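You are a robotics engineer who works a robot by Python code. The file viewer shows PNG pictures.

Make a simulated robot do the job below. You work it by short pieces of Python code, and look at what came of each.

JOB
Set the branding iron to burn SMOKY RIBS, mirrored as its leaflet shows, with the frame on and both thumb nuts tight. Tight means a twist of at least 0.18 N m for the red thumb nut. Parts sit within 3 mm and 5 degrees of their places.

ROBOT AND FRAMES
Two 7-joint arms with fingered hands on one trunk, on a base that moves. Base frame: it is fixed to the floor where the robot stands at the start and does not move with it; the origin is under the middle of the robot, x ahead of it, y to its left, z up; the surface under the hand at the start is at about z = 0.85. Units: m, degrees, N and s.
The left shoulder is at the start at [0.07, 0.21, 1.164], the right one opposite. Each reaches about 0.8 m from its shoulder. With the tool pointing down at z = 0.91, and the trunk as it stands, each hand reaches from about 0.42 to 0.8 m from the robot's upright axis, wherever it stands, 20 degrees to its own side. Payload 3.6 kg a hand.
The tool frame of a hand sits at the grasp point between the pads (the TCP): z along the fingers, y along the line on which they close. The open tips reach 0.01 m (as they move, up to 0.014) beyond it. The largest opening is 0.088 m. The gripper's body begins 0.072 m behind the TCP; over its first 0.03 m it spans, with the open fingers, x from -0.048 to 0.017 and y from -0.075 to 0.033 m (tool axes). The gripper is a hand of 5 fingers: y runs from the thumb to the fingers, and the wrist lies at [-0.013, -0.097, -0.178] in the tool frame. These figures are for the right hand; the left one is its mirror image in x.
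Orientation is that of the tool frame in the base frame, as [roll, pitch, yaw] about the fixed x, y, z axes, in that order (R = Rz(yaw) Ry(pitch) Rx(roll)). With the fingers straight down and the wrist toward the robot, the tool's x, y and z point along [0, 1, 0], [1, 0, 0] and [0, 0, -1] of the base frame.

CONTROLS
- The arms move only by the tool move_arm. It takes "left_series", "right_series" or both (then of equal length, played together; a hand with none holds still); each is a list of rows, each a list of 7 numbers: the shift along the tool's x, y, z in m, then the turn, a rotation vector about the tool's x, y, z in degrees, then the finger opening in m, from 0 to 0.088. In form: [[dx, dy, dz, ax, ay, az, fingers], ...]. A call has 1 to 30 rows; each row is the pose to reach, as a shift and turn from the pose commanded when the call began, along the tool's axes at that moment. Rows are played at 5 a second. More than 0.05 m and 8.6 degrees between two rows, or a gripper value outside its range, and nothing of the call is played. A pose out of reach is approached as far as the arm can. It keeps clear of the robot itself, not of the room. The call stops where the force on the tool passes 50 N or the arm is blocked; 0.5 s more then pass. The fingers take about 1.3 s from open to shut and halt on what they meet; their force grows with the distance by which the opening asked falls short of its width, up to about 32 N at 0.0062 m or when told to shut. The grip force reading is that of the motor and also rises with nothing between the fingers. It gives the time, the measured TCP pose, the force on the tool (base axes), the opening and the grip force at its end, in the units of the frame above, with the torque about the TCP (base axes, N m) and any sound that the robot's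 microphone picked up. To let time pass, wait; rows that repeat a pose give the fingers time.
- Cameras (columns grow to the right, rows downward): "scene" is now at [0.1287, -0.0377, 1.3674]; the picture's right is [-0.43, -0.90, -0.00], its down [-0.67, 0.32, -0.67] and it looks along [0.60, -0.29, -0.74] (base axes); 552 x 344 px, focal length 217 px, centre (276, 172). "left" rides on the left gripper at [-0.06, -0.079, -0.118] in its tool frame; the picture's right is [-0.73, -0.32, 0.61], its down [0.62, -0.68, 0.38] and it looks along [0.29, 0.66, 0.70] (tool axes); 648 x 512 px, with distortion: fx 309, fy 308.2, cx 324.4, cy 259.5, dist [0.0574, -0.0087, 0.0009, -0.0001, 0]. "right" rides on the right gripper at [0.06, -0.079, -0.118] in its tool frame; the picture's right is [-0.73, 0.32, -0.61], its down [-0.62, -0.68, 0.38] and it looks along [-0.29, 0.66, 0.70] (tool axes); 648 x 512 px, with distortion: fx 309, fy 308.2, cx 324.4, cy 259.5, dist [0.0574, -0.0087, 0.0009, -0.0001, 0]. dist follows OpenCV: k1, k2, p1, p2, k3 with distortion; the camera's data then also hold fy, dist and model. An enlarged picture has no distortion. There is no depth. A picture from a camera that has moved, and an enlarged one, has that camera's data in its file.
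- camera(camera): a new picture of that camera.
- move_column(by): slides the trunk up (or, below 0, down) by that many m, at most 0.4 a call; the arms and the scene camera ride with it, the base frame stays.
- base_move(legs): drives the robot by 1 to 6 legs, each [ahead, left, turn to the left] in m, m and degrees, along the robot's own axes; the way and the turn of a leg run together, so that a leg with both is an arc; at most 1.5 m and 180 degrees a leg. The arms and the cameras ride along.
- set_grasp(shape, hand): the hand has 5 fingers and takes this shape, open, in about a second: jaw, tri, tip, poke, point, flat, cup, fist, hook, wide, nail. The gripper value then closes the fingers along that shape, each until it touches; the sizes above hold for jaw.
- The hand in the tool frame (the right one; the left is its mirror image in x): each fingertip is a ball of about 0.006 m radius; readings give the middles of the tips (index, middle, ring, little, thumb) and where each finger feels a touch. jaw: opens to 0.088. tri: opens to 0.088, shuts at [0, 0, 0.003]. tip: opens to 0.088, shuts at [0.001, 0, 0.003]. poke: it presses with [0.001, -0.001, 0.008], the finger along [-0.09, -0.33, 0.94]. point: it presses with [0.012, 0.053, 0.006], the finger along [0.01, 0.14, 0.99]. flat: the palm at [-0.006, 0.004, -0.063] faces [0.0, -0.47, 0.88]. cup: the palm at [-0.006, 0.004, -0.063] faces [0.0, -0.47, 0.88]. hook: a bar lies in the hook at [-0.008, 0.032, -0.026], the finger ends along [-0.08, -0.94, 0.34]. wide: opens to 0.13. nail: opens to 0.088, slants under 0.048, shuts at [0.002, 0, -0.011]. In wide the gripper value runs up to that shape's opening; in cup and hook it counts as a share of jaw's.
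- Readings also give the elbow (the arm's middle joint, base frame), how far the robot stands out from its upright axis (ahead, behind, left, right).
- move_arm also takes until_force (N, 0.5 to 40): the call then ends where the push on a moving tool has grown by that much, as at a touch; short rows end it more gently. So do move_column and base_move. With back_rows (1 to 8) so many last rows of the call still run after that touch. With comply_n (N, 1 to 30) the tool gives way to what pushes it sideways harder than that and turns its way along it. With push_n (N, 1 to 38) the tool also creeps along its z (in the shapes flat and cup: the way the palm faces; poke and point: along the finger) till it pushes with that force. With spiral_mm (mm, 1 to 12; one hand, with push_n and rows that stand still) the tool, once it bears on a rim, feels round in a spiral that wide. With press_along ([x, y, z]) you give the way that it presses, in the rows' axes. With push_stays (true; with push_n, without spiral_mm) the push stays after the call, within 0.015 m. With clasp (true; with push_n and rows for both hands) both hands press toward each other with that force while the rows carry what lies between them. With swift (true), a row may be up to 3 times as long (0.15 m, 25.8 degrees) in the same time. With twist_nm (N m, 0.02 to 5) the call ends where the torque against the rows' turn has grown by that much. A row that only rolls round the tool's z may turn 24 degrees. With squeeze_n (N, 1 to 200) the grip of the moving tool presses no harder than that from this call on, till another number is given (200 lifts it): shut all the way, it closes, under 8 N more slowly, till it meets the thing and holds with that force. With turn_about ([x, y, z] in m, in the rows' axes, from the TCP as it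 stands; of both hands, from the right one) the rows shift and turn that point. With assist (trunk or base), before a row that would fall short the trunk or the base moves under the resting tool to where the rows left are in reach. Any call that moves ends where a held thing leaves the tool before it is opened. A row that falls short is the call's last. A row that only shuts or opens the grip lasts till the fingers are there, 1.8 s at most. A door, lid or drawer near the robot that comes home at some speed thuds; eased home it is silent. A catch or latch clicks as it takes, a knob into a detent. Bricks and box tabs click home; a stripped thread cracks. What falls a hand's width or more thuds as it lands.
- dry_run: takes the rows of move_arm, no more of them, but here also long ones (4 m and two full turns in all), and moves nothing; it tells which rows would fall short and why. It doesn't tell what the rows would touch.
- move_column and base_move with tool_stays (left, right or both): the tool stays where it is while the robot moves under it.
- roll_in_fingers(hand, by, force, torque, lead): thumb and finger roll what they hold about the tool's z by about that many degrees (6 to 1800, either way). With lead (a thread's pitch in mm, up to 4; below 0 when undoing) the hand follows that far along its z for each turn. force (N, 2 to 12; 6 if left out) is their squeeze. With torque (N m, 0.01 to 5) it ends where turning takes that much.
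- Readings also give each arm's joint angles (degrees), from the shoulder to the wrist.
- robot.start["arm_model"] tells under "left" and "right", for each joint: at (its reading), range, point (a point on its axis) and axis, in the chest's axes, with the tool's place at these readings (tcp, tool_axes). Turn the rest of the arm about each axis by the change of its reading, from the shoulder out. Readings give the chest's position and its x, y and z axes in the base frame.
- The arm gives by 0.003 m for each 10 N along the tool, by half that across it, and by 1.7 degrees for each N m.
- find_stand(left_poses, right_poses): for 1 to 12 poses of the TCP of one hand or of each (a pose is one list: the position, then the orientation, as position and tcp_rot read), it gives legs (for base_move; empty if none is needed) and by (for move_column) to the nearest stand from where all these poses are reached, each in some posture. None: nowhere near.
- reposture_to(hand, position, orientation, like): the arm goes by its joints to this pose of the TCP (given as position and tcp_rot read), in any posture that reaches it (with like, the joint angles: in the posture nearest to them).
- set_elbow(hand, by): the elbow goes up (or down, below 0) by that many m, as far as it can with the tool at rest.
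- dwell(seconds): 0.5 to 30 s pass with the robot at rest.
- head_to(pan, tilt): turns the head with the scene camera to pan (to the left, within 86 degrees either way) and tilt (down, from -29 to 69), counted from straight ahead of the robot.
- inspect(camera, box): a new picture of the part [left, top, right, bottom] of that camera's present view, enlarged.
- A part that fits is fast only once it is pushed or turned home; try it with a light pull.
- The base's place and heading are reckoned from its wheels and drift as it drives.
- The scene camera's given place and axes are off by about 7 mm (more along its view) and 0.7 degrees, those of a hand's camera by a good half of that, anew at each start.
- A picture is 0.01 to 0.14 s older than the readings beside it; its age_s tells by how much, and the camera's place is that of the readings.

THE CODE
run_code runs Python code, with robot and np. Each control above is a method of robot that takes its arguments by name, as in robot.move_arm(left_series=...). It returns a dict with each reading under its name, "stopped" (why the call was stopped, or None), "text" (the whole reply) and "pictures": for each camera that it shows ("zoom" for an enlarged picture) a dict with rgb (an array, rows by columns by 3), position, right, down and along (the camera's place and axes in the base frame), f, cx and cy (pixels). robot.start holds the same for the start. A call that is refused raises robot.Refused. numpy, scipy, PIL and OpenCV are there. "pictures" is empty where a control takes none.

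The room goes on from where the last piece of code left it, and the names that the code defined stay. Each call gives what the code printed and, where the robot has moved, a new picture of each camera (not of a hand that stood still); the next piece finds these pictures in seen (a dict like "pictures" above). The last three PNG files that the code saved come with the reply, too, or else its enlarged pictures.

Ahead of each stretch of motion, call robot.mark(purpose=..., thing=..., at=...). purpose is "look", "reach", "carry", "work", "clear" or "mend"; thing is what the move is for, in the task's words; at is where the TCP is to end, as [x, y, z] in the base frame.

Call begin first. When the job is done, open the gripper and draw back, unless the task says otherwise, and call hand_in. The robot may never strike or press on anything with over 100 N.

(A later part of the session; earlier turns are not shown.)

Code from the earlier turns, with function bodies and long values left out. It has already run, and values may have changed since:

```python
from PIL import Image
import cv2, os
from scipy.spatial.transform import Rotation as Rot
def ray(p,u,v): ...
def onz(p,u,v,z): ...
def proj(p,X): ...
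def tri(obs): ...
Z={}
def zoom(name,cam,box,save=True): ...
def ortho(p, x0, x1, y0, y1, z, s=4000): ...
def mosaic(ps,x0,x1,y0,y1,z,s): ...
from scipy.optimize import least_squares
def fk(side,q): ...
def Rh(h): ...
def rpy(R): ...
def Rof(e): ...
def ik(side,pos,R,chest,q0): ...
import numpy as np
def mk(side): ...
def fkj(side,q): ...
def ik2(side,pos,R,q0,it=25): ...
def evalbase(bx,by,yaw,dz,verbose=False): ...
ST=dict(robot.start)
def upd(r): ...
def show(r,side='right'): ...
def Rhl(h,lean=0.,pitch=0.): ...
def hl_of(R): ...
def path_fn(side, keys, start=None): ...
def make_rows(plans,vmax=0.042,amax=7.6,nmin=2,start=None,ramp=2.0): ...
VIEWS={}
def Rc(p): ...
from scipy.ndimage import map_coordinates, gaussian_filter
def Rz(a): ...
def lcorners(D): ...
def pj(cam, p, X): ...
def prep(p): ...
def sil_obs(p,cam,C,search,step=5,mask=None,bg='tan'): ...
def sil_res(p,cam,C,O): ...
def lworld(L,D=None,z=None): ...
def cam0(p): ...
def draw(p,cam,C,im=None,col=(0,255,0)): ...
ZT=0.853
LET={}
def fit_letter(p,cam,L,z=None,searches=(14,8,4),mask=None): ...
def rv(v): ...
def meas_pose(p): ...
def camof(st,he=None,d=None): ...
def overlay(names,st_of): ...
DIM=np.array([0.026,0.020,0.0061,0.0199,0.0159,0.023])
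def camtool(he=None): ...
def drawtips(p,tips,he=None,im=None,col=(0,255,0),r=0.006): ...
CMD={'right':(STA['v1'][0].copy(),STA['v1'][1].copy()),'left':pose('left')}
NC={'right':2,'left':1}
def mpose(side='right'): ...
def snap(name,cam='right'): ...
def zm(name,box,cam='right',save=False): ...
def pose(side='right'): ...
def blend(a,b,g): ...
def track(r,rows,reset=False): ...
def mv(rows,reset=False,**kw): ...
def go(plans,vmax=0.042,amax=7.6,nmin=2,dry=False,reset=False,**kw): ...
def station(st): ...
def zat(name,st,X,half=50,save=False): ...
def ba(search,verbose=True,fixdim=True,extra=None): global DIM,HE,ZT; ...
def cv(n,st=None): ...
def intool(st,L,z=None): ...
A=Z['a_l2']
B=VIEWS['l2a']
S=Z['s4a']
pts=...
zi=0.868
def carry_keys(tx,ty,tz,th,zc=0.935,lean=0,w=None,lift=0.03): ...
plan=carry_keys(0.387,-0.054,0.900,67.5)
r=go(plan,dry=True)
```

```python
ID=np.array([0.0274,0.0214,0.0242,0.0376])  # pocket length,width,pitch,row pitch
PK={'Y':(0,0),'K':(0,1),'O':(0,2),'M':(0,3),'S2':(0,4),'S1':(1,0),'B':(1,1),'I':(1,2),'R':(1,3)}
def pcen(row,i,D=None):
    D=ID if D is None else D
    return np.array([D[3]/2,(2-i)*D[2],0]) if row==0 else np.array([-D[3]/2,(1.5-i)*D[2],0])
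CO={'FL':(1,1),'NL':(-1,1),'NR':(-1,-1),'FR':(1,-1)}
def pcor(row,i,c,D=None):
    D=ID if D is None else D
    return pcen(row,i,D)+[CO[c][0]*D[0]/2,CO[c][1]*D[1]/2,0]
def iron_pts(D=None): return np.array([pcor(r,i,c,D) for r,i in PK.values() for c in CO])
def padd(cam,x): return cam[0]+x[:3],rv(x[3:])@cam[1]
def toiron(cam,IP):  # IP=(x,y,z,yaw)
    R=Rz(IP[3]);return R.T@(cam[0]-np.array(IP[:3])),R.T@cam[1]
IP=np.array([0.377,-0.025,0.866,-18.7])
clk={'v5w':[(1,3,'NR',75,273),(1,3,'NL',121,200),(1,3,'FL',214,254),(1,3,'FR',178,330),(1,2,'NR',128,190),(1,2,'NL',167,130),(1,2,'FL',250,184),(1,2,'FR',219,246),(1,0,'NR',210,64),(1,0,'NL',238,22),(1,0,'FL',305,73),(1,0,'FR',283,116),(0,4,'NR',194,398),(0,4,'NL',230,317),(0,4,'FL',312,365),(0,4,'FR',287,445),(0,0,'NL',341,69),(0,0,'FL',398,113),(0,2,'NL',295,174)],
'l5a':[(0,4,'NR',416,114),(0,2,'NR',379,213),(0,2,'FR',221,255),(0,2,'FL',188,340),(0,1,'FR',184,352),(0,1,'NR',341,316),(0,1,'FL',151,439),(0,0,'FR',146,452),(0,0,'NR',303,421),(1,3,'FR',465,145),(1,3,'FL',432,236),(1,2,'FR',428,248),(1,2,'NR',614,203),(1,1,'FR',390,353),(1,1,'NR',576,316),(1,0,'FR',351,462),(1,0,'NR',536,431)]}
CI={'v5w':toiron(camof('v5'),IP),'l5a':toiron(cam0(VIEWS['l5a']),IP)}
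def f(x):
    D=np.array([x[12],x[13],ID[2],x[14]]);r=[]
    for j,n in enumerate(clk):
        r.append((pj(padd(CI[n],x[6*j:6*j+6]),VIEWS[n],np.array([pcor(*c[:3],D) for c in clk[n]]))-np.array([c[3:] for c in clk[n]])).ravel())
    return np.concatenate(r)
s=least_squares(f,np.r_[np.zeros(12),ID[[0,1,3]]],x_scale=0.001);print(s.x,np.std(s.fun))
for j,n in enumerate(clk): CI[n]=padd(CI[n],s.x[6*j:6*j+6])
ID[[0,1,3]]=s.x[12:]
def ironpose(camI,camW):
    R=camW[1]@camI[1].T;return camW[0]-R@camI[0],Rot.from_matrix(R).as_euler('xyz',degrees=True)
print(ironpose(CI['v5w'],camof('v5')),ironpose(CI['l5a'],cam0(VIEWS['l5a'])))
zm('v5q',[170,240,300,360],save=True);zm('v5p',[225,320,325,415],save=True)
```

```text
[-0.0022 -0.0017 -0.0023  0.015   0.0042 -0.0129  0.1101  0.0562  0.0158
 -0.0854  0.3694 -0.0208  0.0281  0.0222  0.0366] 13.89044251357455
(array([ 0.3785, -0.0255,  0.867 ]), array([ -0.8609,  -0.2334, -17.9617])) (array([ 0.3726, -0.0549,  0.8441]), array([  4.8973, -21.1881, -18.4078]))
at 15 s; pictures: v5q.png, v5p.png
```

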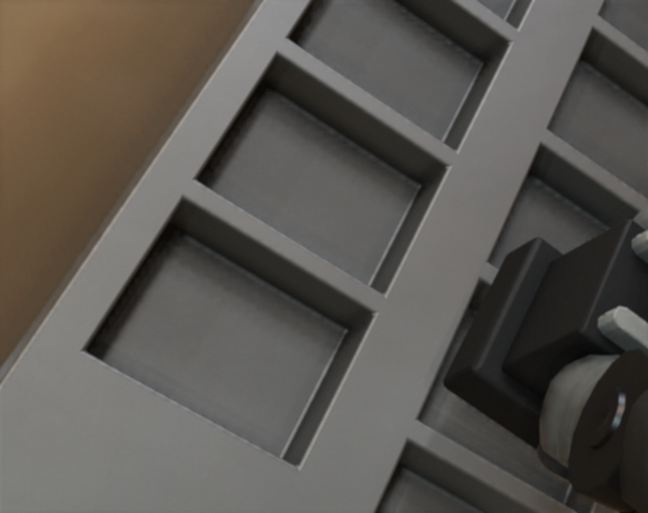

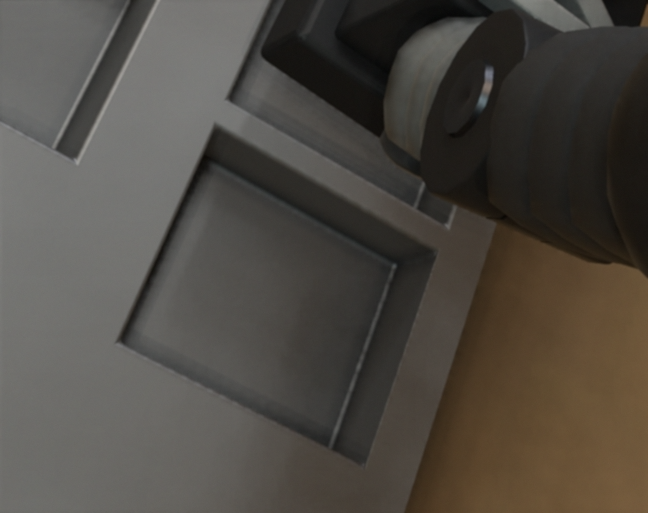

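```python
clk['l5a']=[(0,4,'NR',416,114),(0,3,'NR',379,213),(0,3,'FR',221,255),(0,3,'FL',188,340),(0,2,'FR',184,352),(0,2,'NR',341,316),(0,2,'FL',151,439),(0,1,'FR',146,452),(0,1,'NR',303,421),(1,3,'FR',465,145),(1,3,'FL',432,236),(1,2,'FR',428,248),(1,2,'NR',614,203),(1,1,'FR',390,353),(1,1,'NR',576,316),(1,0,'FR',351,462),(1,0,'NR',536,431)]
CI={'v5w':toiron(camof('v5'),IP),'l5a':toiron(cam0(VIEWS['l5a']),IP)}
s=least_squares(f,np.r_[np.zeros(12),ID[[0,1,3]]],x_scale=0.001);print(s.x,np.std(s.fun))
for j,n in enumerate(clk): CI[n]=padd(CI[n],s.x[6*j:6*j+6])
ID[[0,1,3]]=s.x[12:]
print(ironpose(CI['v5w'],camof('v5')),ironpose(CI['l5a'],cam0(VIEWS['l5a'])))
def edge_obs(p,cam,P,segs,search,step=6,mask=None,minc=3.0,endpad=4):
    prep(p);uv=pj(cam,p,P);H,W=p['lum'].shape;obs=[];s=np.arange(-search-2,search+2.01,0.5)
    for i,j in segs:
        d=uv[j]-uv[i];L=np.linalg.norm(d)
        if L<10 or L>3000: continue
        n=np.array([d[1],-d[0]])/L;m=max(1,int(L/step));e=d/L
        for t in (np.arange(m)+.5)/m:
            if min(t,1-t)*L<endpad: continue
            x=uv[i]+t*d;pts=x+s[:,None]*n
            if pts.min()<3 or pts[:,0].max()>W-4 or pts[:,1].max()>H-4: continue
            if mask is not None and mask[int(x[1]),int(x[0])]: continue
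            l=sum(map_coordinates(p['lum'],(pts+k*e).T[::-1],order=1) for k in(-2,0,2))/3
            g=np.abs(l[4:]-l[:-4]);sc=s[2:-2];b=1+np.argmax((g*(1-0.3*(sc/search)**2))[1:-1])
            if g[b]<minc or g[b]<g[b-1] or g[b]<g[b+1]: continue
            den=g[b-1]-2*g[b]+g[b+1];off=0 if abs(den)<1e-9 else np.clip(0.5*(g[b-1]-g[b+1])/den,-1,1)
            obs.append((i,j,t,*(x+(sc[b]+0.5*off)*n),*n))
    return np.array(obs)
ISEG=[(4*k+a,4*k+(a+1)%4) for k in range(9) for a in range(4)]
def rob(r,c=0.8): return np.sign(r)*np.sqrt(np.log1p((r/c)**2))*c
def drawiron(p,cam,im=None,col=(0,255,255)):
    im=p['rgb'].copy() if im is None else im;uv=pj(cam,p,iron_pts())
    for a,b in ISEG:
        if np.abs(uv[[a,b]]).max()<5000: cv2.line(im,tuple((uv[a]*16).astype(int)),tuple((uv[b]*16).astype(int)),col,1,cv2.LINE_AA,4)
    return im
# hand outline in the right camera's full picture (pinching a letter)
HANDPOLY=np.array([(284,328),(296,318),(304,316),(300,294),(316,276),(330,250),(355,228),(398,195),(420,175),(648,220),(648,512),(560,512),(450,365),(350,390),(330,372),(290,356)],float)
def handmask(p,poly=None):
    poly=HANDPOLY if poly is None else poly
    full=VIEWS['v5'];q=dict(full);q['position']=np.zeros(3);q['right'],q['down'],q['along']=np.eye(3)
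    ds=np.array([ray(q,u,v)[1] for u,v in poly]);q2=dict(p);q2.update({k:q[k] for k in('position','right','down','along')})
    uv=proj(q2,ds);m=np.zeros(p['rgb'].shape[:2],np.uint8);cv2.fillPoly(m,[uv.astype(np.int32)],1);return m
def boxmask(p,cam,C,m=None,dil=9):
    m0=np.zeros(p['rgb'].shape[:2],np.uint8);uv=pj(cam,p,C)
    if np.abs(uv).max()<20000:
        for k in range(len(C)//8): cv2.fillConvexPoly(m0,cv2.convexHull(uv[8*k:8*k+8].astype(np.int32)),1)
    m0=cv2.dilate(m0,np.ones((dil,dil),np.uint8));return m0 if m is None else m|m0
cR=CI['v5w'];cL=CI['l5a']
Cl=lcorners(DIM)+pcen(0,3)+[0,0,0.014]
sets=[(['v5w','v5q','v5p','v5m'],0),(['l5a','l2a'],1)]
for search in (4,3):
    OB=[]
    for ns,j in sets:
        for n in ns:
            if n=='l2a':continue
            cam=[cR,cL][j];m=boxmask(VIEWS[n],cam,Cl,handmask(VIEWS[n]) if j==0 else None,25)
            if j==1:m[:250,:400]=1
            OB.append((n,j,edge_obs(VIEWS[n],cam,iron_pts(),ISEG,search,mask=m)))
    def f2(x):
        D=np.array([x[12],x[13],ID[2],x[14]]);cs=[padd(cR,x[:6]),padd(cL,x[6:12])]
        return rob(np.concatenate([sil_res(VIEWS[n],cs[j],iron_pts(D),O) for n,j,O in OB]))
    s=least_squares(f2,np.r_[np.zeros(12),ID[[0,1,3]]],x_scale=0.001);print(s.x,np.std(s.fun),len(s.fun))
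    cR,cL=padd(cR,s.x[:6]),padd(cL,s.x[6:12]);ID[[0,1,3]]=s.x[12:]
print(ID,ironpose(cR,camof('v5')),ironpose(cL,cam0(VIEWS['l5a'])))
Image.fromarray(np.hstack([drawiron(VIEWS['v5q'],cR),drawiron(VIEWS['l5a'],cL)])).save('t1.png')
```

```text
[-0.0041  0.0005 -0.0006 -0.0003 -0.004  -0.0161  0.004   0.0013  0.0003
 -0.0099  0.0044 -0.0033  0.0272  0.0212  0.038 ] 0.5388801647835392
(array([ 0.3789, -0.0253,  0.8665]), array([  0.0216,   0.2316, -17.7771])) (array([ 0.3759, -0.0228,  0.8631]), array([  0.5683,  -0.2511, -18.5141]))
[ 0.0004  0.0004  0.0004 -0.0024  0.0027 -0.     -0.0008  0.0015  0.0025
  0.0019 -0.0005 -0.0002  0.0274  0.0215  0.0382] 0.3772354973242942 1372
[-0.0001  0.0001  0.0002 -0.0012 -0.0002 -0.0003 -0.0005 -0.0001  0.0009
  0.0018 -0.0005  0.0005  0.0275  0.0215  0.0382] 0.35844532296922227 1523
[0.0275 0.0215 0.0242 0.0382] (array([ 0.3789, -0.0253,  0.8663]), array([  0.2285,   0.089 , -17.7595])) (array([ 0.3759, -0.0254,  0.8607]), array([  0.3561,  -0.1939, -18.5323]))
at 15 s; pictures: t1.png
```

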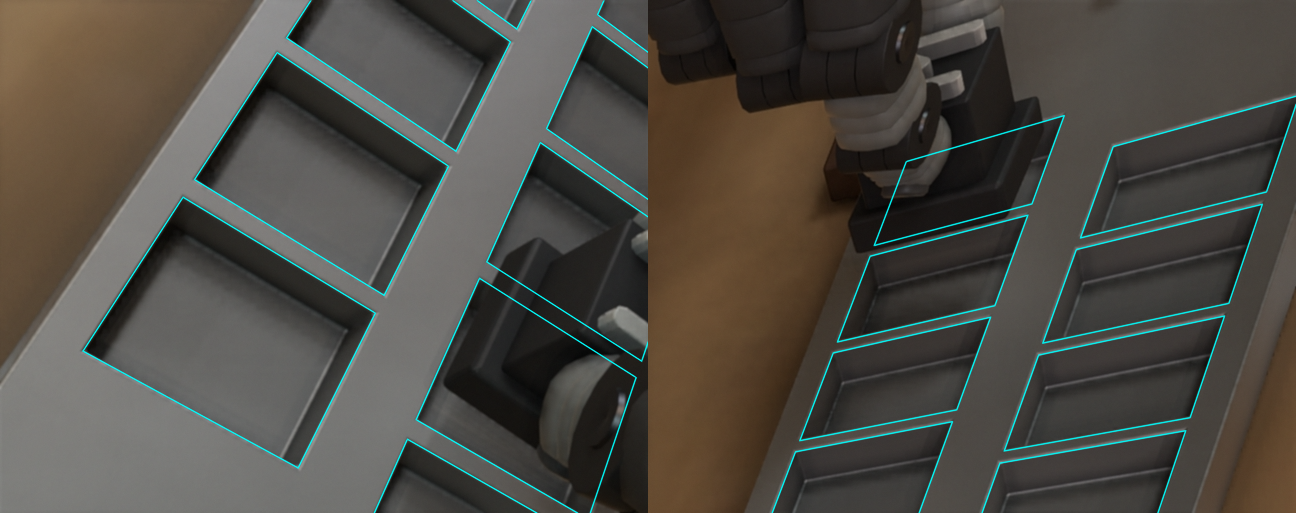

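```python
ID=np.array([0.0274,0.0214,0.0242,0.0382])
def lpose_pts(LP): return lcorners(DIM)@LP[1].T+LP[0]
def toolfromcam(cam):
    t,R=camtool();Rt=cam[1]@R.T;return cam[0]-Rt@t,Rt
def fingermask(p,cam,tool,tips):
    m=np.zeros(p['rgb'].shape[:2],np.uint8)
    ix,th=tips[0],tips[4]
    balls=[(ix+[0,0.004*k/3,-0.004*k],0.0078+0.0004*k) for k in range(9)]+[(th+[0,-0.004*k/3,-0.004*k],0.0085+0.0005*k) for k in range(9)]+[(t,0.016) for t in tips[1:4]]+[(t+[0,0.025,0],0.016) for t in tips[1:4]]
    for c,r in balls:
        X=tool[0]+tool[1]@np.array(c);uv=pj(cam,p,X)[0];z=(X-cam[0])@cam[1][:,2]
        cv2.circle(m,(int(uv[0]),int(uv[1])),int(p['f']*r/z),1,-1)
    return m
def sil2(p,cam,C,search,mask,step=4):
    prep(p);uv=pj(cam,p,C);H,W=p['lum'].shape;obs=[]
    hulls=[cv2.convexHull(uv[k*8:k*8+8].astype(np.float32),returnPoints=False).ravel()+k*8 for k in range(len(C)//8)]
    s=np.arange(-search-4,search+4.01,0.5)
    for k,h in enumerate(hulls):
        cen=uv[h].mean(0)
        for i,j in zip(h,np.roll(h,-1)):
            d=uv[j]-uv[i];L=np.linalg.norm(d)
            if L<8: continue
            n=np.array([d[1],-d[0]])/L;e=d/L
            if n@(uv[i]-cen)<0:n=-n
            m=max(1,int(L/step))
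            for t in (np.arange(m)+.5)/m:
                if min(t,1-t)*L<4: continue
                x=uv[i]+t*d
                if any(cv2.pointPolygonTest(uv[h2].astype(np.float32),(float(x[0]),float(x[1])),True)>-3 for k2,h2 in enumerate(hulls) if k2!=k): continue
                pts=x+s[:,None]*n
                if pts.min()<3 or pts[:,0].max()>W-4 or pts[:,1].max()>H-4: continue
                if mask is not None and mask[int(x[1]),int(x[0])]: continue
                l=sum(map_coordinates(p['lum'],(pts+q*e).T[::-1],order=1) for q in(-2,0,2))/3
                ll=np.log(l+5);g=ll[4:]-ll[:-4];sc=s[2:-2];idx=np.arange(6,len(g)-6)
                gg=np.where(l[idx+2-7]<52,g[idx],0);b=np.argmax(gg)
                if gg[b]<0.09: continue
                g=l[4:]-l[:-4];b=idx[b];b=b-2+np.argmax(g[b-2:b+3])
                den=g[b-1]-2*g[b]+g[b+1];off=0 if abs(den)<1e-9 else np.clip(0.5*(g[b-1]-g[b+1])/den,-1,1)
                obs.append((i,j,t,*(x+(sc[b]+0.5*off)*n),*n))
    return np.array(obs)
def fit_held(views,LP,tool,searches=(20,10,5,3),prior=None):
    # views: list of (p,cam,mask)
    LP0=LP
    for sr in searches:
        OB=[(p,c,sil2(p,c,lpose_pts(LP),sr,m)) for p,c,m in views];OB=[o for o in OB if len(o[2])>3]
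        def f(x):
            Lp=padd(LP,x);r=rob(np.concatenate([sil_res(p,c,lpose_pts(Lp),O) for p,c,O in OB]),1.0 if sr<=5 else 2.5)
            g=(Lp[0]+Lp[1][:,2]*0.017)-(LP0[0]+LP0[1][:,2]*0.017)
            return np.r_[r,g/(prior or 0.001),Rot.from_matrix(Lp[1]@LP0[1].T).as_rotvec()/np.radians(3)]
        s=least_squares(f,np.zeros(6),x_scale=[.001]*3+[.03]*3);LP=padd(LP,s.x)
    sd=np.sqrt(np.diag(np.linalg.inv(s.jac.T@s.jac)))
    print('  fit n',[len(o[2]) for o in OB],'rms %.2f'%np.sqrt(np.mean(s.fun**2)),'sd',np.round(sd[:3]*1000,2),np.round(np.degrees(sd[3:]),2))
    return LP,OB
def drawobs(im,O):
    for o in O: cv2.circle(im,(int(round(o[3])),int(round(o[4]))),1,(255,0,0),-1)
    return im
tool=toolfromcam(cR);tips=VIEWS['v5']['tips']
LP=(tool[0]+tool[1]@[0,-0.001,0.0191],Rz(hl_of(tool[1])[0]-86))
views=[(VIEWS['v5m'],cR,handmask(VIEWS['v5m'])),(VIEWS['l5a'],cL,fingermask(VIEWS['l5a'],cL,tool,tips))]
LP,OB=fit_held(views,LP,tool)
print('letter rel pocket mm',(LP[0]-pcen(0,3))*1000,rpy(LP[1]),'in tool',tool[1].T@(LP[0]-tool[0])*1000,'tool',tool[0],rpy(tool[1]))
Image.fromarray(np.hstack([drawobs(draw(p,c,lpose_pts(LP)),O) for p,c,O in OB])).save('t1.png')
```

```text
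fit n [82, 93] rms 0.55 sd [0.03 0.07 0.04] [0.45 0.17 0.18]
letter rel pocket mm [-4.4838 -2.9931 15.132 ] [-0.9225  1.3031 -3.2087] in tool [ 0.8191 -2.1702 18.7709] tool [ 0.0156 -0.025   0.0339] [-179.6637    0.0917  175.3086]
at 15 s; pictures: t1.png
```

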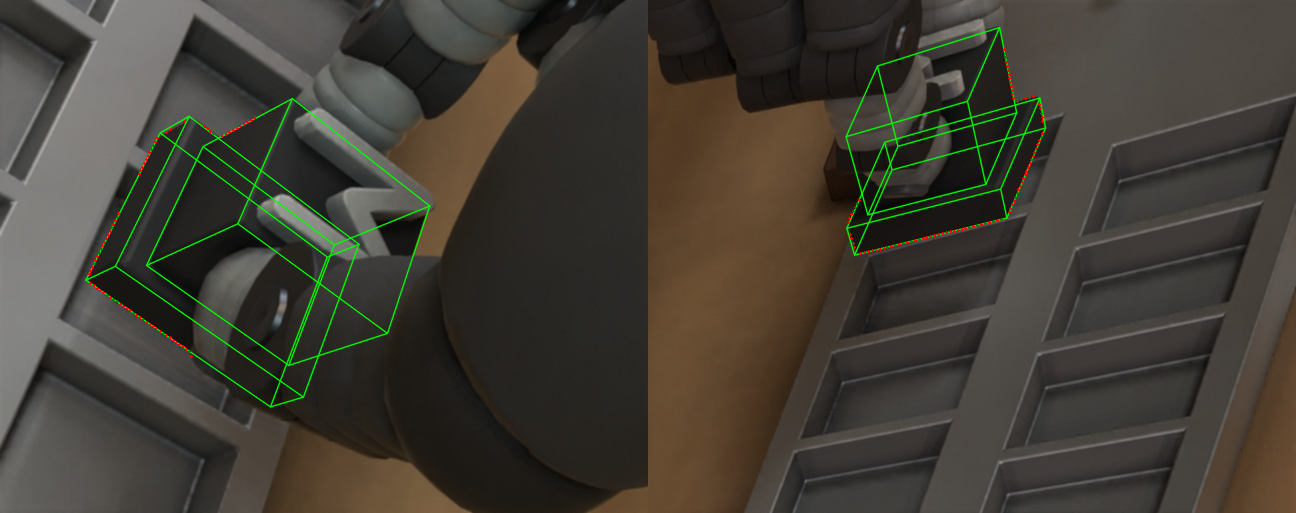

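```python
def rel_rows(tool,LP,target,n=3,tilt=0.,w=0.0,yaw0=0.,zlate=True):
    e=Rot.from_matrix(LP[1]).as_euler('ZYX',degrees=True)
    dy=(yaw0-e[0]+90)%180-90
    Rdes=Rz(e[0]+dy)@Rot.from_euler('YX',[e[1]*(1-tilt),e[2]*(1-tilt)],degrees=True).as_matrix()
    dR=Rot.from_matrix(Rdes@LP[1].T).as_rotvec();rows=[]
    for k in range(1,n+1):
        s=k/n;sx=min(1,s*1.5) if zlate else s;sx=sx*(2-sx);sz=s*s*(3-2*s)
        Rk=rv(dR*sx);c=LP[0]+(np.array(target)-LP[0])*[sx,sx,sz]
        pt=c+Rk@(tool[0]-LP[0]);Rt=Rk@tool[1]
        rows.append([*map(float,tool[1].T@(pt-tool[0])),*map(float,Rot.from_matrix(tool[1].T@Rt).as_rotvec(degrees=True)),w])
    return {'right_series':rows}
PLACED=[]
def fit_iron(ps,cam,masks,searches=(8,4,3),prior=None):
    c0=cam
    for sr in searches:
        OB=[(p,edge_obs(p,cam,iron_pts(),ISEG,sr,mask=m,step=8)) for p,m in zip(ps,masks)];OB=[o for o in OB if len(o[1])]
        def f(x):
            c=padd(cam,x);r=rob(np.concatenate([sil_res(p,c,iron_pts(),O) for p,O in OB]),0.8 if sr<=4 else 2.)
            return np.r_[r,(c[0]-c0[0])/0.002,Rot.from_matrix(c[1]@c0[1].T).as_rotvec()/np.radians(0.15)]
        s=least_squares(f,np.zeros(6),x_scale=[.001]*3+[.005]*3);cam=padd(cam,s.x)
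    return cam,len(s.fun),np.sqrt(np.mean(s.fun**2))
def shift_search(ps,cam,masks,rng=0.004,st=0.0005):
    # coarse search of the camera's horizontal offset by edge strength
    P=iron_pts();S=np.concatenate([P[a]+np.linspace(.1,.9,8)[:,None]*(P[b]-P[a]) for a,b in ISEG]);best=None
    for p in ps:
        prep(p)
        if 'gm' not in p:
            l=gaussian_filter(np.log(p['lum']+10),1.0);gy,gx=np.gradient(l);p['gm']=np.minimum(np.hypot(gx,gy),0.06)
    sel=[]
    for p,m in zip(ps,masks):
        uv=pj(cam,p,S);H,W=m.shape;ok=(uv[:,0]>30)&(uv[:,1]>30)&(uv[:,0]<W-30)&(uv[:,1]<H-30);ii=np.where(ok)[0]
        md=cv2.dilate(m,np.ones((21,21),np.uint8));ii=ii[md[uv[ii,1].astype(int),uv[ii,0].astype(int)]==0];sel.append(S[ii])
    for dx in np.arange(-rng,rng+1e-9,st):
        for dy in np.arange(-rng,rng+1e-9,st):
            c=(cam[0]+[dx,dy,0],cam[1]);sc=0
            for p,Sx in zip(ps,sel):
                if len(Sx): sc+=map_coordinates(p['gm'],pj(c,p,Sx).T[::-1],order=1).sum()
            sc*=1-0.1*(dx*dx+dy*dy)/rng**2
            if best is None or sc>best[0]:best=(sc,c,dx,dy)
    return best[1]
IP=np.array([0.3789,-0.0253,0.8663,-17.8])
cnt=[5]
def zbox(full,cam,X,half):
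    uv=pj(cam,full,X)[0];u=np.clip(uv[0],half*1.27,648-half*1.27);v=np.clip(uv[1],half,512-half)
    return [u-half*1.26,v-half,u+half*1.26,v+half]
def measure(key,LT,useleft=True,searches=(12,6,3),save=True):
    # LT: letter pose in the tool frame (guess)
    global cR,cL,LAST
    cnt[0]+=1;st='w%d'%cnt[0];full=station(st);cam=toiron(camof(st),IP)
    a=zm(st+'m',[245,270,383,380]);b=zm(st+'w',zbox(full,cam,pcen(*PK[key])*[0.3,0.7,0],105))
    tool=toolfromcam(cam);LP=(tool[0]+tool[1]@LT[0],tool[1]@LT[1])
    def msk(p,c,right):
        m=handmask(p) if right else fingermask(p,c,tool,full['tips'])
        m=boxmask(p,c,lpose_pts(LP),m,25)
        for k in PLACED: m=boxmask(p,c,lcorners(DIM*[1.08,1.1,1,1,1,1.1])+pcen(*PK[k])+[0,0,-0.006],m,13)
        return m
    ms=[msk(p,cam,True) for p in(a,b)]
    c1=shift_search([b],cam,[ms[1]]);cR,n,e=fit_iron([a,b],c1,ms)
    print('  right iron fit',n,round(e,2),'cam shift',np.round((cR[0]-cam[0])*1000,1),'iron',*ironpose(cR,camof(st)))
    tool=toolfromcam(cR);LP=(tool[0]+tool[1]@LT[0],tool[1]@LT[1])
    def others(p,c,m):
        for k in PLACED: m=boxmask(p,c,lcorners(DIM*[1,1,1,1,1,1.08])[8:]+pcen(*PK[k])+[0,0,-0.006],m,15)
        return m
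    views=[(a,cR,others(a,cR,handmask(a)))]
    if useleft:
        fl=snap(st+'L','left');l=zm(st+'l',zbox(fl,cL,pcen(*PK[key])*[0.5,1,0]+[0,0,0.002],45),'left')
        m=msk(l,cL,False);c1=shift_search([l],cL,[m],0.003);c2,n,e=fit_iron([l],c1,[m],(5,3));print('  left iron fit',n,round(e,2),np.round((c2[0]-cL[0])*1000,1));cL=c2
        views.append((l,cL,others(l,cL,fingermask(l,cL,tool,full['tips']))))
    LP,OB=fit_held(views,LP,tool,searches)
    LT=(tool[1].T@(LP[0]-tool[0]),tool[1].T@LP[1])
    print('  letter rel pocket mm',np.round((LP[0]-pcen(*PK[key]))*1000,2),'rpy',np.round(rpy(LP[1]),1),'in tool',np.round(LT[0]*1000,1))
    ims=[]
    for p,c,m in views:
        im=draw(p,c,lpose_pts(LP),drawiron(p,c))
        for q,_,O in OB:
            if q is p: drawobs(im,O)
        ims.append(im)
    if save: Image.fromarray(np.vstack([np.hstack([v[0]['rgb'] for v in views]),np.hstack(ims)])).save('t1.png')
    LAST=dict(tool=tool,LP=LP,LT=LT,st=st)
    return tool,LP,LT
LT=(tool[1].T@(LP[0]-tool[0]),tool[1].T@LP[1])
robot.mark(purpose='carry',thing='letter M',at=[0.388,-0.053,0.887])
mv(rel_rows(tool,LP,pcen(0,3)+[0,0,0.0025],3))
tool,LP,LT=measure('M',LT)
```

```text
right meas-pred mm [-0.8 -0.3  0.2] deg [-0.21  0.2  -0.13]
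 t 15.8 stop: None | pos [0.391, -0.0527, 0.8877] [-179.7, -0.1, 160.6] F [-0.6, -0.4, -1.6] M [-0.01, 0.05, 0.03] w 0.0126 gf 11.9 q [-64.9, 146.4, 39.8, 126.6, 54.9, -16.0, 42.4]
   ['right_touch: [[0.0011, 0.0092, 0.003], -, -, -, [0.0014, -0.0069, 0.0021]]']
  right iron fit 396 0.32 cam shift [-0.1  0.9 -0.1] iron [ 0.3789 -0.026   0.8665] [  0.0663  -0.012  -17.8042]
  left iron fit 349 0.37 [ 0.3 -0.1 -1.2]
  fit n [83, 87] rms 0.90 sd [0.04 0.06 0.06] [0.4  0.18 0.19]
  letter rel pocket mm [-1.06  2.17  0.23] rpy [5.4 3.8 1.6] in tool [ 1.9 -0.7 20.9]
at 16 s; pictures: scene, right, t1.png
```

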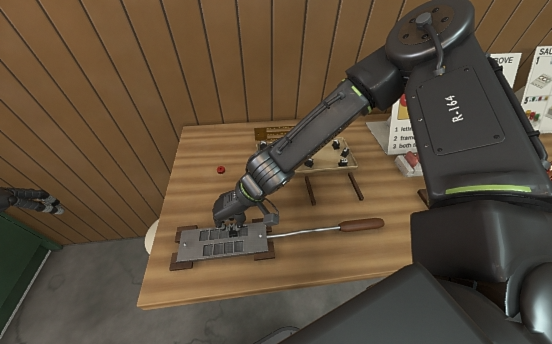

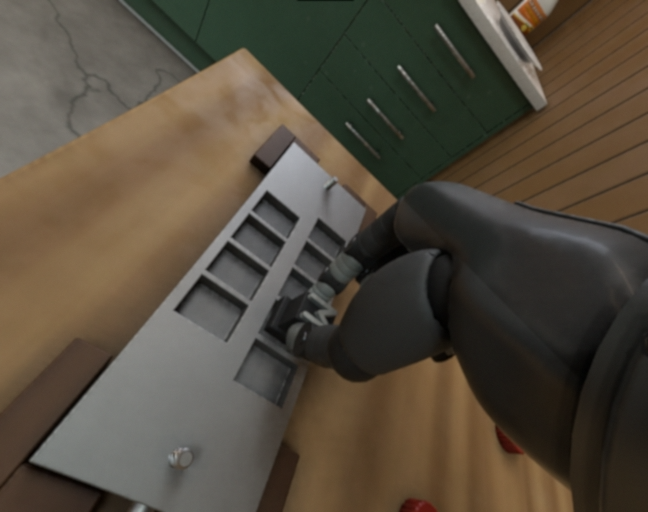

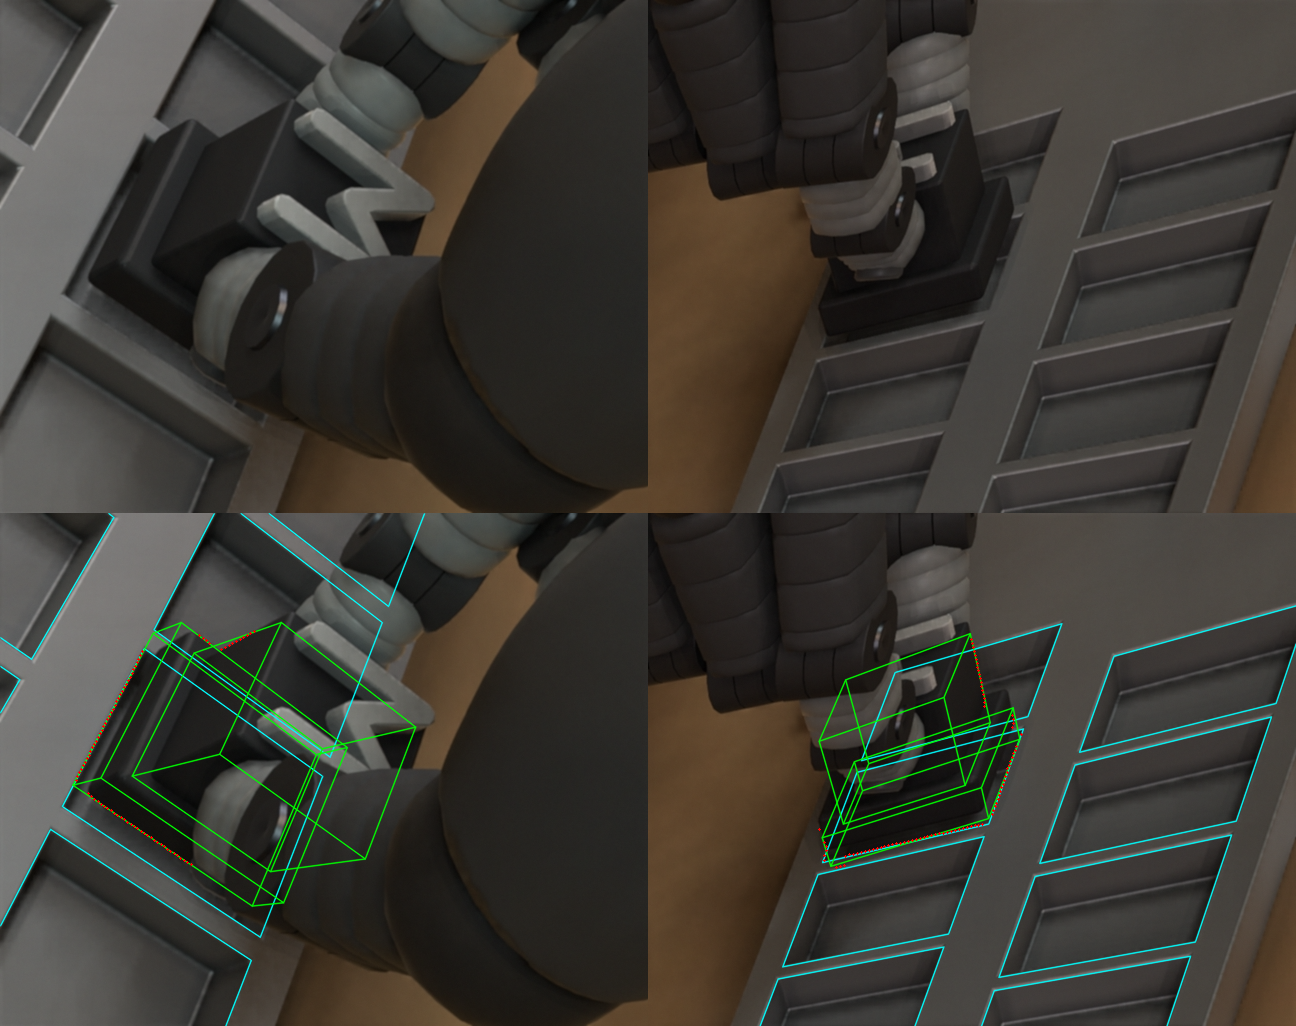

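```python
LT=(np.array([0.0008191,-0.0021702,0.0187709]),Rof([-179.6637,0.0917,175.3086]).T@Rof([-0.9225,1.3031,-3.2087]))
tool=LAST['tool'];LP=(tool[0]+tool[1]@LT[0],tool[1]@LT[1])
print((LP[0]-pcen(0,3))*1000,rpy(LP[1]))
ims=[draw(p,c,lpose_pts(LP),drawiron(p,c)) for p,c in[(VIEWS['w6m'],cR),(VIEWS['w6l'],cL)]]
Image.fromarray(np.hstack(ims)).save('t1.png')
```

```text
[0.036  0.6593 2.3191] [-0.7995  1.4404 -0.0299]
at 16 s; pictures: t1.png
```

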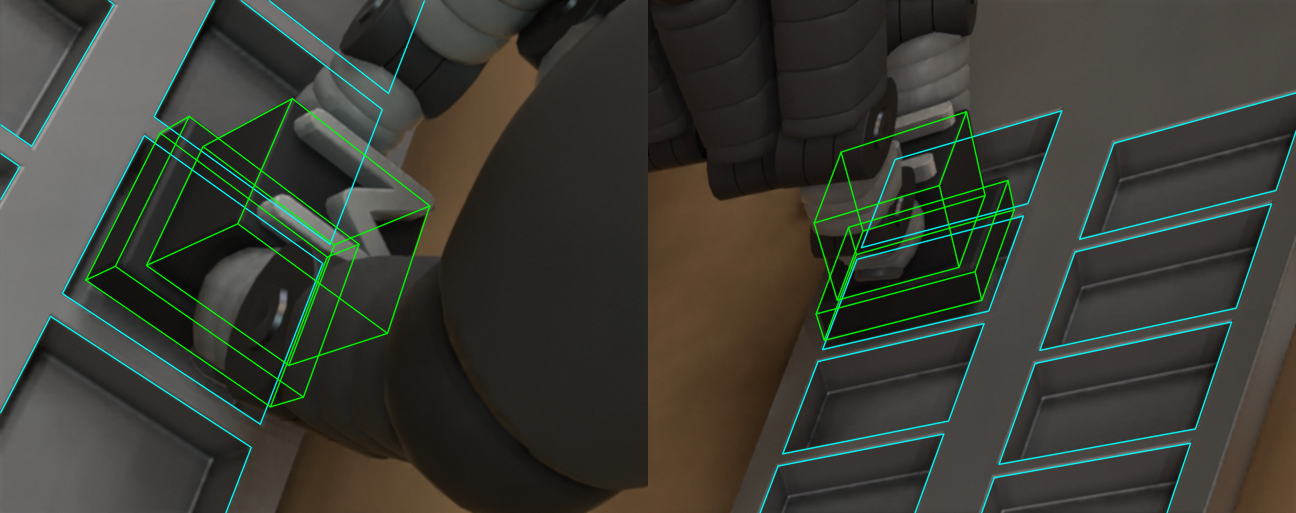

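```python
c5=(np.array(CI['v5w'][0]),CI['v5w'][1])
for d in (0.005,0.006,0.007): print(d,pj(c5,VIEWS['v5p'],pcor(0,4,'FL')+[0,0,-d])-pj(c5,VIEWS['v5p'],pcor(0,4,'FL'))+[437,251],'(seen 394,265)')
def ins_rows(tool,LP,key,zs,w=0.0):
    rows=[]
    for z in zs: rows+=rel_rows(tool,LP,pcen(*PK[key])+[0,0,z],1,w=w)['right_series']
    return {'right_series':rows}
robot.mark(purpose='carry',thing='letter M',at=[0.392,-0.053,0.879])
r=mv(ins_rows(tool,LP,'M',[0.0012,-0.0015,-0.004,-0.006,-0.0075]),until_force=4)
def check(key,LT,save=True):
    global cR,LAST
    cnt[0]+=1;st='w%d'%cnt[0];full=station(st);cam=toiron(camof(st),IP)
    a=zm(st+'m',[245,270,383,380]);b=zm(st+'w',zbox(full,cam,pcen(*PK[key])*[0.3,0.7,0],105))
    tool=toolfromcam(cam);LP=(tool[0]+tool[1]@LT[0],tool[1]@LT[1])
    def msk(p,c):
        m=boxmask(p,c,lpose_pts(LP),handmask(p),25)
        for k in PLACED: m=boxmask(p,c,lcorners(DIM*[1.08,1.1,1,1,1,1.1])+pcen(*PK[k])+[0,0,-0.006],m,13)
        return m
    ms=[msk(p,cam) for p in(a,b)]
    c1=shift_search([b],cam,[ms[1]]);cR,n,e=fit_iron([a,b],c1,ms)
    print('  right iron fit',n,round(e,2),'cam shift',np.round((cR[0]-cam[0])*1000,1),'iron',*ironpose(cR,camof(st)))
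    tool=toolfromcam(cR);LP=(tool[0]+tool[1]@LT[0],tool[1]@LT[1])
    print('  letter (if unslipped) rel pocket mm',np.round((LP[0]-pcen(*PK[key]))*1000,2),'rpy',np.round(rpy(LP[1]),1))
    fl=snap(st+'L','left');l=zm(st+'l',zbox(fl,cL,pcen(*PK[key])*[0.5,1,0]+[0,0,0.002],45),'left')
    if save: Image.fromarray(np.vstack([np.hstack([a['rgb'],l['rgb']]),np.hstack([draw(a,cR,lpose_pts(LP),drawiron(a,cR)),draw(l,cL,lpose_pts(LP),drawiron(l,cL))])])).save('t1.png')
    LAST=dict(tool=tool,LP=LP,LT=LT,st=st)
    return tool,LP
tool,LP=check('M',LT)
```

```text
0.005 [[410.9825 258.1989]] (seen 394,265)
0.006 [[405.9013 259.6049]] (seen 394,265)
0.007 [[400.8597 260.9998]] (seen 394,265)
right meas-pred mm [-1.4  0.2  0.8] deg [-0.17  0.16 -0.13]
 t 17.3 stop: None | pos [0.39, -0.0528, 0.8785] [-179.7, -0.1, 160.6] F [0.0, -0.1, -1.2] M [0.04, -0.01, 0.02] w 0.0126 gf 11.9 q [-66.9, 146.0, 40.1, 126.2, 51.8, -16.5, 43.9]
   ['right_touch: [[0.0014, 0.0089, 0.0027], -, -, -, [0.0014, -0.0069, 0.0016]]']
  right iron fit 351 0.35 cam shift [-0.4  0.8 -0.1] iron [ 0.379  -0.026   0.8664] [  0.0398   0.0108 -17.7504]
  letter (if unslipped) rel pocket mm [-0.4  -0.39 -7.  ] rpy [-0.8  1.4 -0.1]
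at 17 s; pictures: scene, right, t1.png
```

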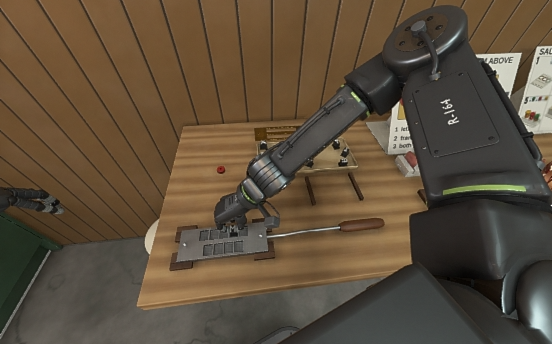

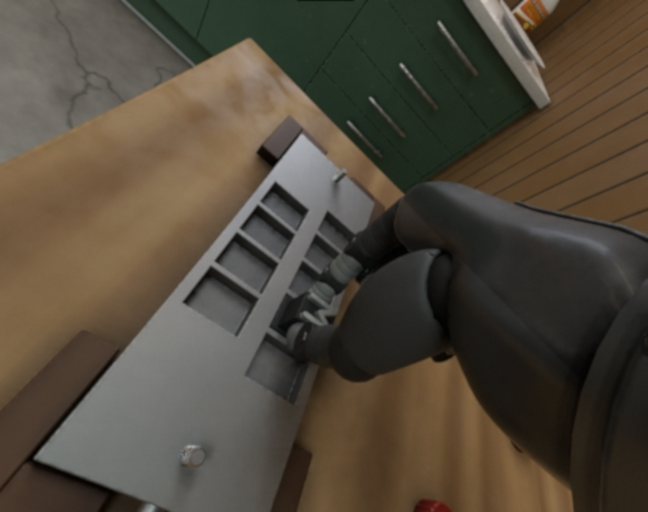

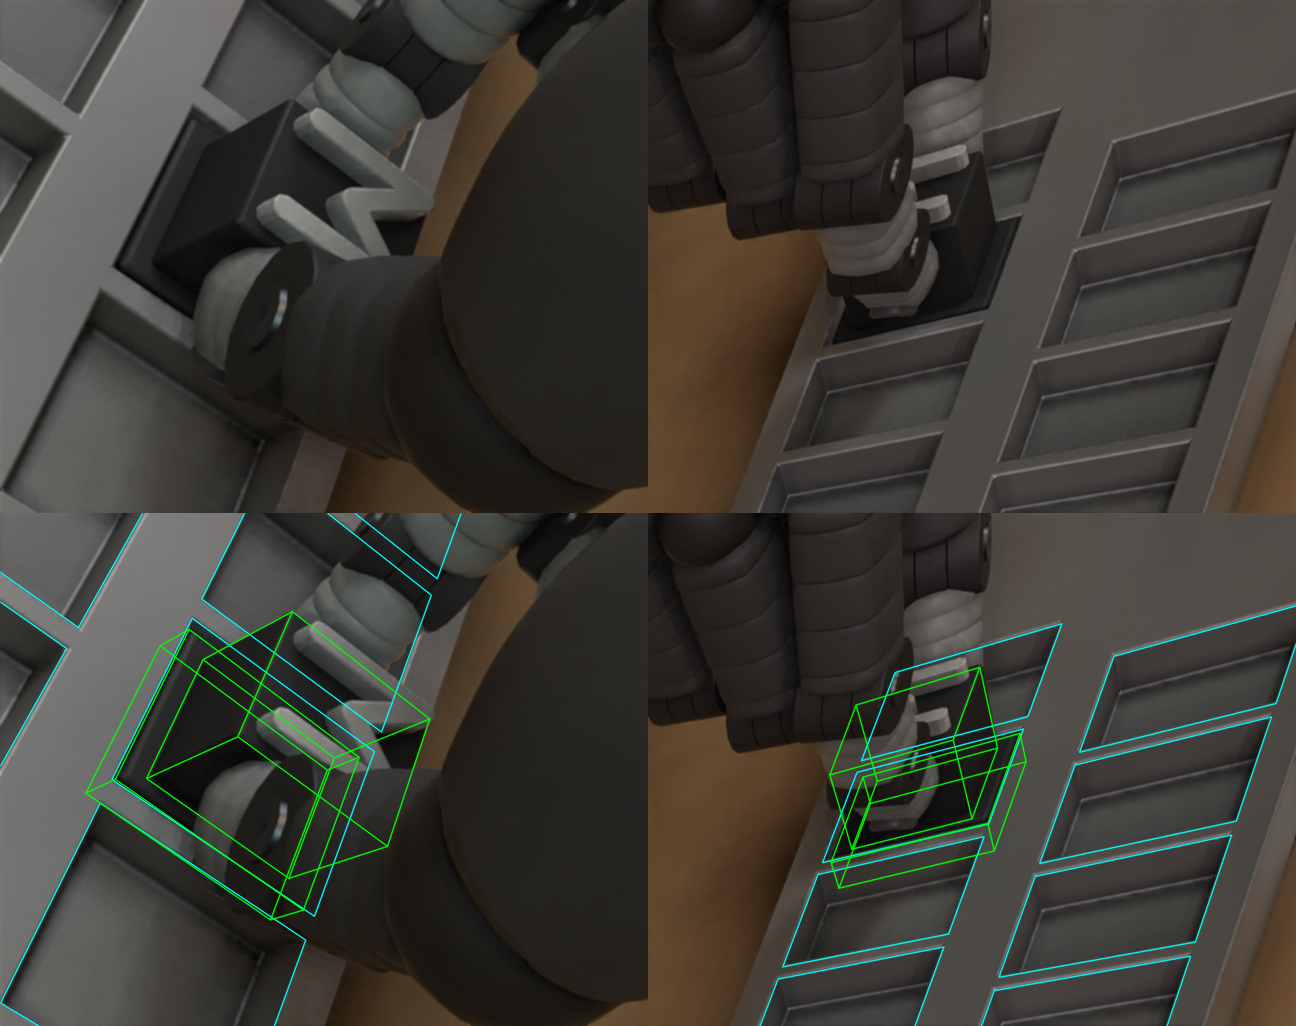

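```python
def release_rows(dz,w,up=(0.012,0.035)):
    return {'right_series':[[0,0,dz,0,0,0,0.0]]}
robot.mark(purpose='carry',thing='letter M',at=[0.392,-0.053,0.8775])
def rows_abs(keys,start=None):
    p0,R0=start or CMD['right'];rows=[]
    for x,y,z,h,ln,w in keys:
        rows.append([*map(float,R0.T@(np.array([x,y,z])-p0)),*map(float,Rot.from_matrix(R0.T@Rhl(h,ln)).as_rotvec(degrees=True)),w])
    return rows
def dry(keys):
    r=robot.dry_run(right_series=rows_abs(keys));print(r['text'].split('\nright fingertips')[0]);return r
def pw(key): return Rz(IP[3])@pcen(*PK[key])+IP[:3]
Y=LET['Y'];t=pw('Y');print(t)
r=dry([(0.392,-0.053,0.93,70,0,0.03),(Y[0],Y[1],0.93,Y[2],0,0.03),(Y[0],Y[1],0.878,Y[2],0,0.03),(Y[0],Y[1],0.93,Y[2],0,0.03),(t[0],t[1],0.93,-17.8,0,0.03),(t[0],t[1],0.878,-17.8,0,0.03)])
print(r.keys())
```

```text
[0.4119 0.0149 0.8663]
right hand would fall short: row 5, 6 (row 5: joint 1, 2 at its end (1 is at the shoulder); short by 0.116 m and 16.0 degrees; another posture of the arm reaches the last pose; with assist the robot looks for a place from which the rows are in reach)
dict_keys(['stopped', 'text', 'right hand would fall short', 'right fingertips at the last pose, as now bent (base frame)', 'pictures'])
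at 17 s; pictures: scene
```

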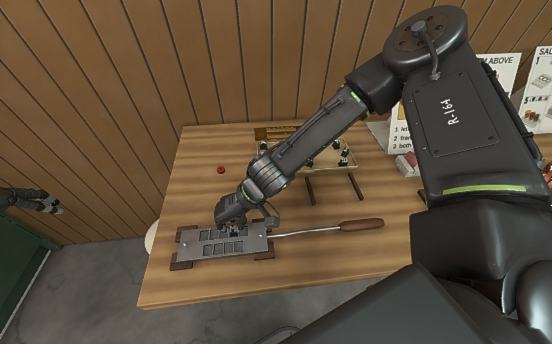

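```python
robot.mark(purpose='clear',thing='letter M',at=[0.395,-0.06,0.95])
mv({'right_series':[[0,0,0.0009,0,0,0,0.0],[0,0,0.0009,0,0,0,0.026]]})
p0=CMD['right'][0]
go([(0.45,p0[0],p0[1],0.912,None,0,0.028),(1,p0[0]+0.02,p0[1]-0.04,0.96,65,0,0.036)],vmax=0.035)
PLACED.append('M')
chest=np.array([0.002,0,1.164]);q0=np.array(ST['right_joint angles'])
for zz in (0.96,):
    q1,e,mg=ik2('right',np.array([Y[0],Y[1],zz])-chest,Rh(Y[2]),[55,68,-60,100,88,-50,-19],60);print(q1,e,mg)
    for s in np.linspace(0,1,11):
        x,R,J,P=fkj('right',q0+(q1-q0)*s);print(round(s,1),x+chest,R[:,2],'elbow',P[3]+chest)
zoom('s8','scene',[190,205,270,262]);Image.fromarray(Z['s8']['rgb']).save('t1.png')
```

```text
right meas-pred mm [0.5 0.8 1.1] deg [-0.14  0.13 -0.11]
 t 19.3 stop: None | pos [0.3916, -0.0522, 0.8781] [-179.7, -0.1, 160.6] F [-0.3, -0.5, 0.3] M [-0.03, 0.02, 0.0] w 0.0259 gf 0.1 q [-67.1, 146.0, 40.0, 125.9, 51.6, -16.3, 43.9]
right meas-pred mm [-0.   0.1 -3. ] deg [ 0.13  0.05 -0.  ]
 t 20.8 stop: None | pos [0.4112, -0.0927, 0.957] [179.9, -0.1, 155.0] F [-0.9, -0.3, 1.1] M [0.04, 0.0, -0.01] w 0.0349 gf 0.2 q [-47.4, 140.8, 33.2, 128.8, 93.1, -14.3, 12.0]
[  96.3651   76.6127 -102.443   100.2815   99.5442  -47.5488  -15.1341] 0.0027865664257210425 33.45122821812122
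0.0 [ 0.4094 -0.0921  0.9599] [ 0.0057  0.0005 -1.    ] elbow [ 0.2685 -0.3903  1.3149]
0.1 [ 0.4591 -0.1915  0.9913] [ 0.11   -0.1077 -0.9881] elbow [ 0.2133 -0.4211  1.3359]
0.2 [ 0.478  -0.2844  1.0217] [ 0.1583 -0.1714 -0.9724] elbow [ 0.1581 -0.4487  1.3368]
0.3 [ 0.4749 -0.3607  1.0379] [ 0.1705 -0.1834 -0.9681] elbow [ 0.1101 -0.4722  1.3196]
0.4 [ 0.4632 -0.4134  1.035 ] [ 0.165  -0.1478 -0.9751] elbow [ 0.0752 -0.491   1.2886]
0.5 [ 0.4545 -0.4395  1.017 ] [ 0.1517 -0.079  -0.9853] elbow [ 0.0572 -0.5047  1.2501]
0.6 [ 0.4553 -0.4408  0.9923] [ 0.1316  0.0013 -0.9913] elbow [ 0.0572 -0.5132  1.2114]
0.7 [ 0.4658 -0.4231  0.9699] [ 0.1022  0.0685 -0.9924] elbow [ 0.0734 -0.5167  1.1794]
0.8 [ 0.4824 -0.3948  0.9558] [ 0.0647  0.0997 -0.9929] elbow [ 0.1014 -0.5154  1.1599]
0.9 [ 0.5008 -0.3662  0.9524] [ 0.0269  0.0789 -0.9965] elbow [ 0.1354 -0.5099  1.1563]
1.0 [ 0.5183 -0.3467  0.96  ] [ 0. -0. -1.] elbow [ 0.1686 -0.5008  1.1697]
at 21 s; pictures: scene, right, s8.png, t1.png
```

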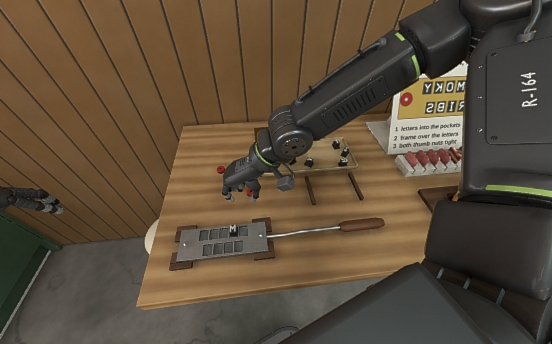

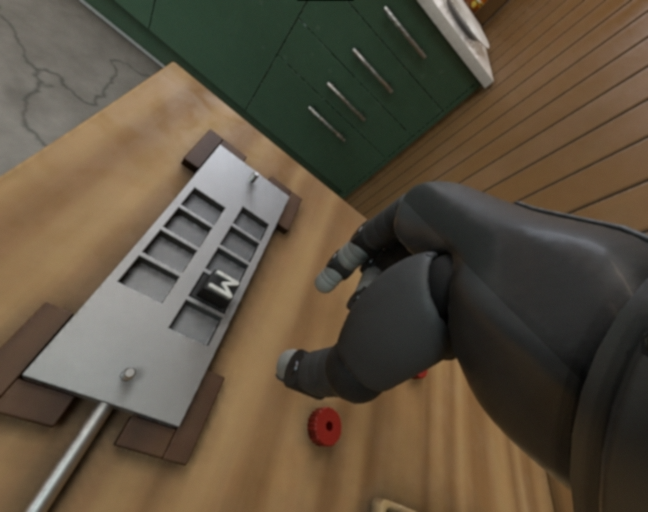

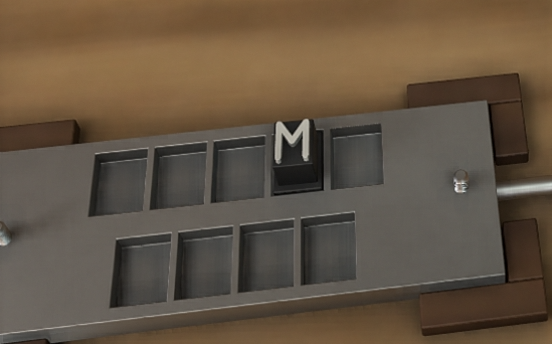

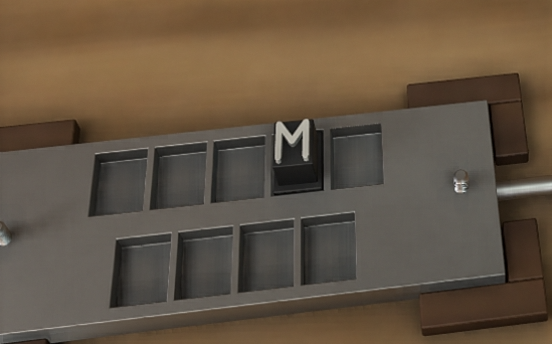

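```python
station('v8');zm('v8n',[285,395,365,460]);zm('v8s',[20,300,230,470]);zm('v8i',[110,150,300,350])
Image.fromarray(np.hstack([VIEWS['v8n']['rgb'],VIEWS['v8s']['rgb']])).save('t2.png')
tp=np.array([Y[0],Y[1],0.945]);tR=Rh(Y[2])
robot.mark(purpose='reach',thing='letter Y',at=[float(Y[0]),float(Y[1]),0.878])
r=upd(robot.reposture_to(hand='right',position=[float(x) for x in tp],orientation=[float(x) for x in rpy(tR)],like=[90,72,-98,100,96,-48,-15]))
show(r);CMD['right']=blend((tp,tR),mpose(),0.3);NC['right']=2
def look_letter(key,save=True,mask=None):
    cnt[0]+=1;st='w%d'%cnt[0];full=station(st);L=LET[key]
    a=zat(st+'m',st,np.r_[L[:2],ZT+0.012],50)
    hm=handmask(a,OPENPOLY)
    Lf,no,md=fit_letter(a,camof(st),L,searches=(22,10,5,3),mask=lambda x:not hm[int(x[1]),int(x[0])])
    if Lf is not None:
        print('  ',key,'fit',Lf,no,round(md,2),'change',np.round((Lf-L)*[1000,1000,1],1),'in tool',intool(st,Lf))
    else: print('no fit')
    im=draw(a,camof(st),lworld(L if Lf is None else Lf));im=drawtips(a,full['tips'][[0,4]],im=im,col=(255,0,0))
    if save: Image.fromarray(np.hstack([a['rgb'],im])).save('t1.png')
    return Lf,st
OPENPOLY=np.array([(272,352),(296,344),(330,340),(345,305),(312,294),(312,275),(330,250),(355,228),(398,195),(420,175),(648,220),(648,512),(560,512),(450,365),(360,408),(310,400),(272,378)],float)
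Lf,st=look_letter('Y')
```

```text
t 24.8 stopped None | {'position': [0.5187, -0.3472, 0.9439], 'tcp_rot': [180.0, 0.1, 124.6], 'ft_force': [-0.3, 0.7, 0.8], 'moment': [-0.01, -0.01, 0.03], 'width': 0.035, 'finger_force': 0.1, 'shape': 'tip', 'fingertips': [[0.0007, 0.0238, 0.0029], [-0.0071, -0.0026, -0.0394], [-0.021, -0.0068, -0.0454], [-0.0309, -0.0065, -0.0525], [-0.0008, -0.0242, 0.0034]], 'joint angles': [83.3, 77.1, -89.5, 100.9, 95.8, -48.1, -14.3]}
   Y fit [ 0.5167 -0.3494 34.5766] 137 0.21 change [-1.5 -2.7 -0.1] in tool (array([-0.0009, -0.0027,  0.0866]), np.float64(-0.0478222390303813))
at 25 s; pictures: scene, right, t2.png, t1.png
```

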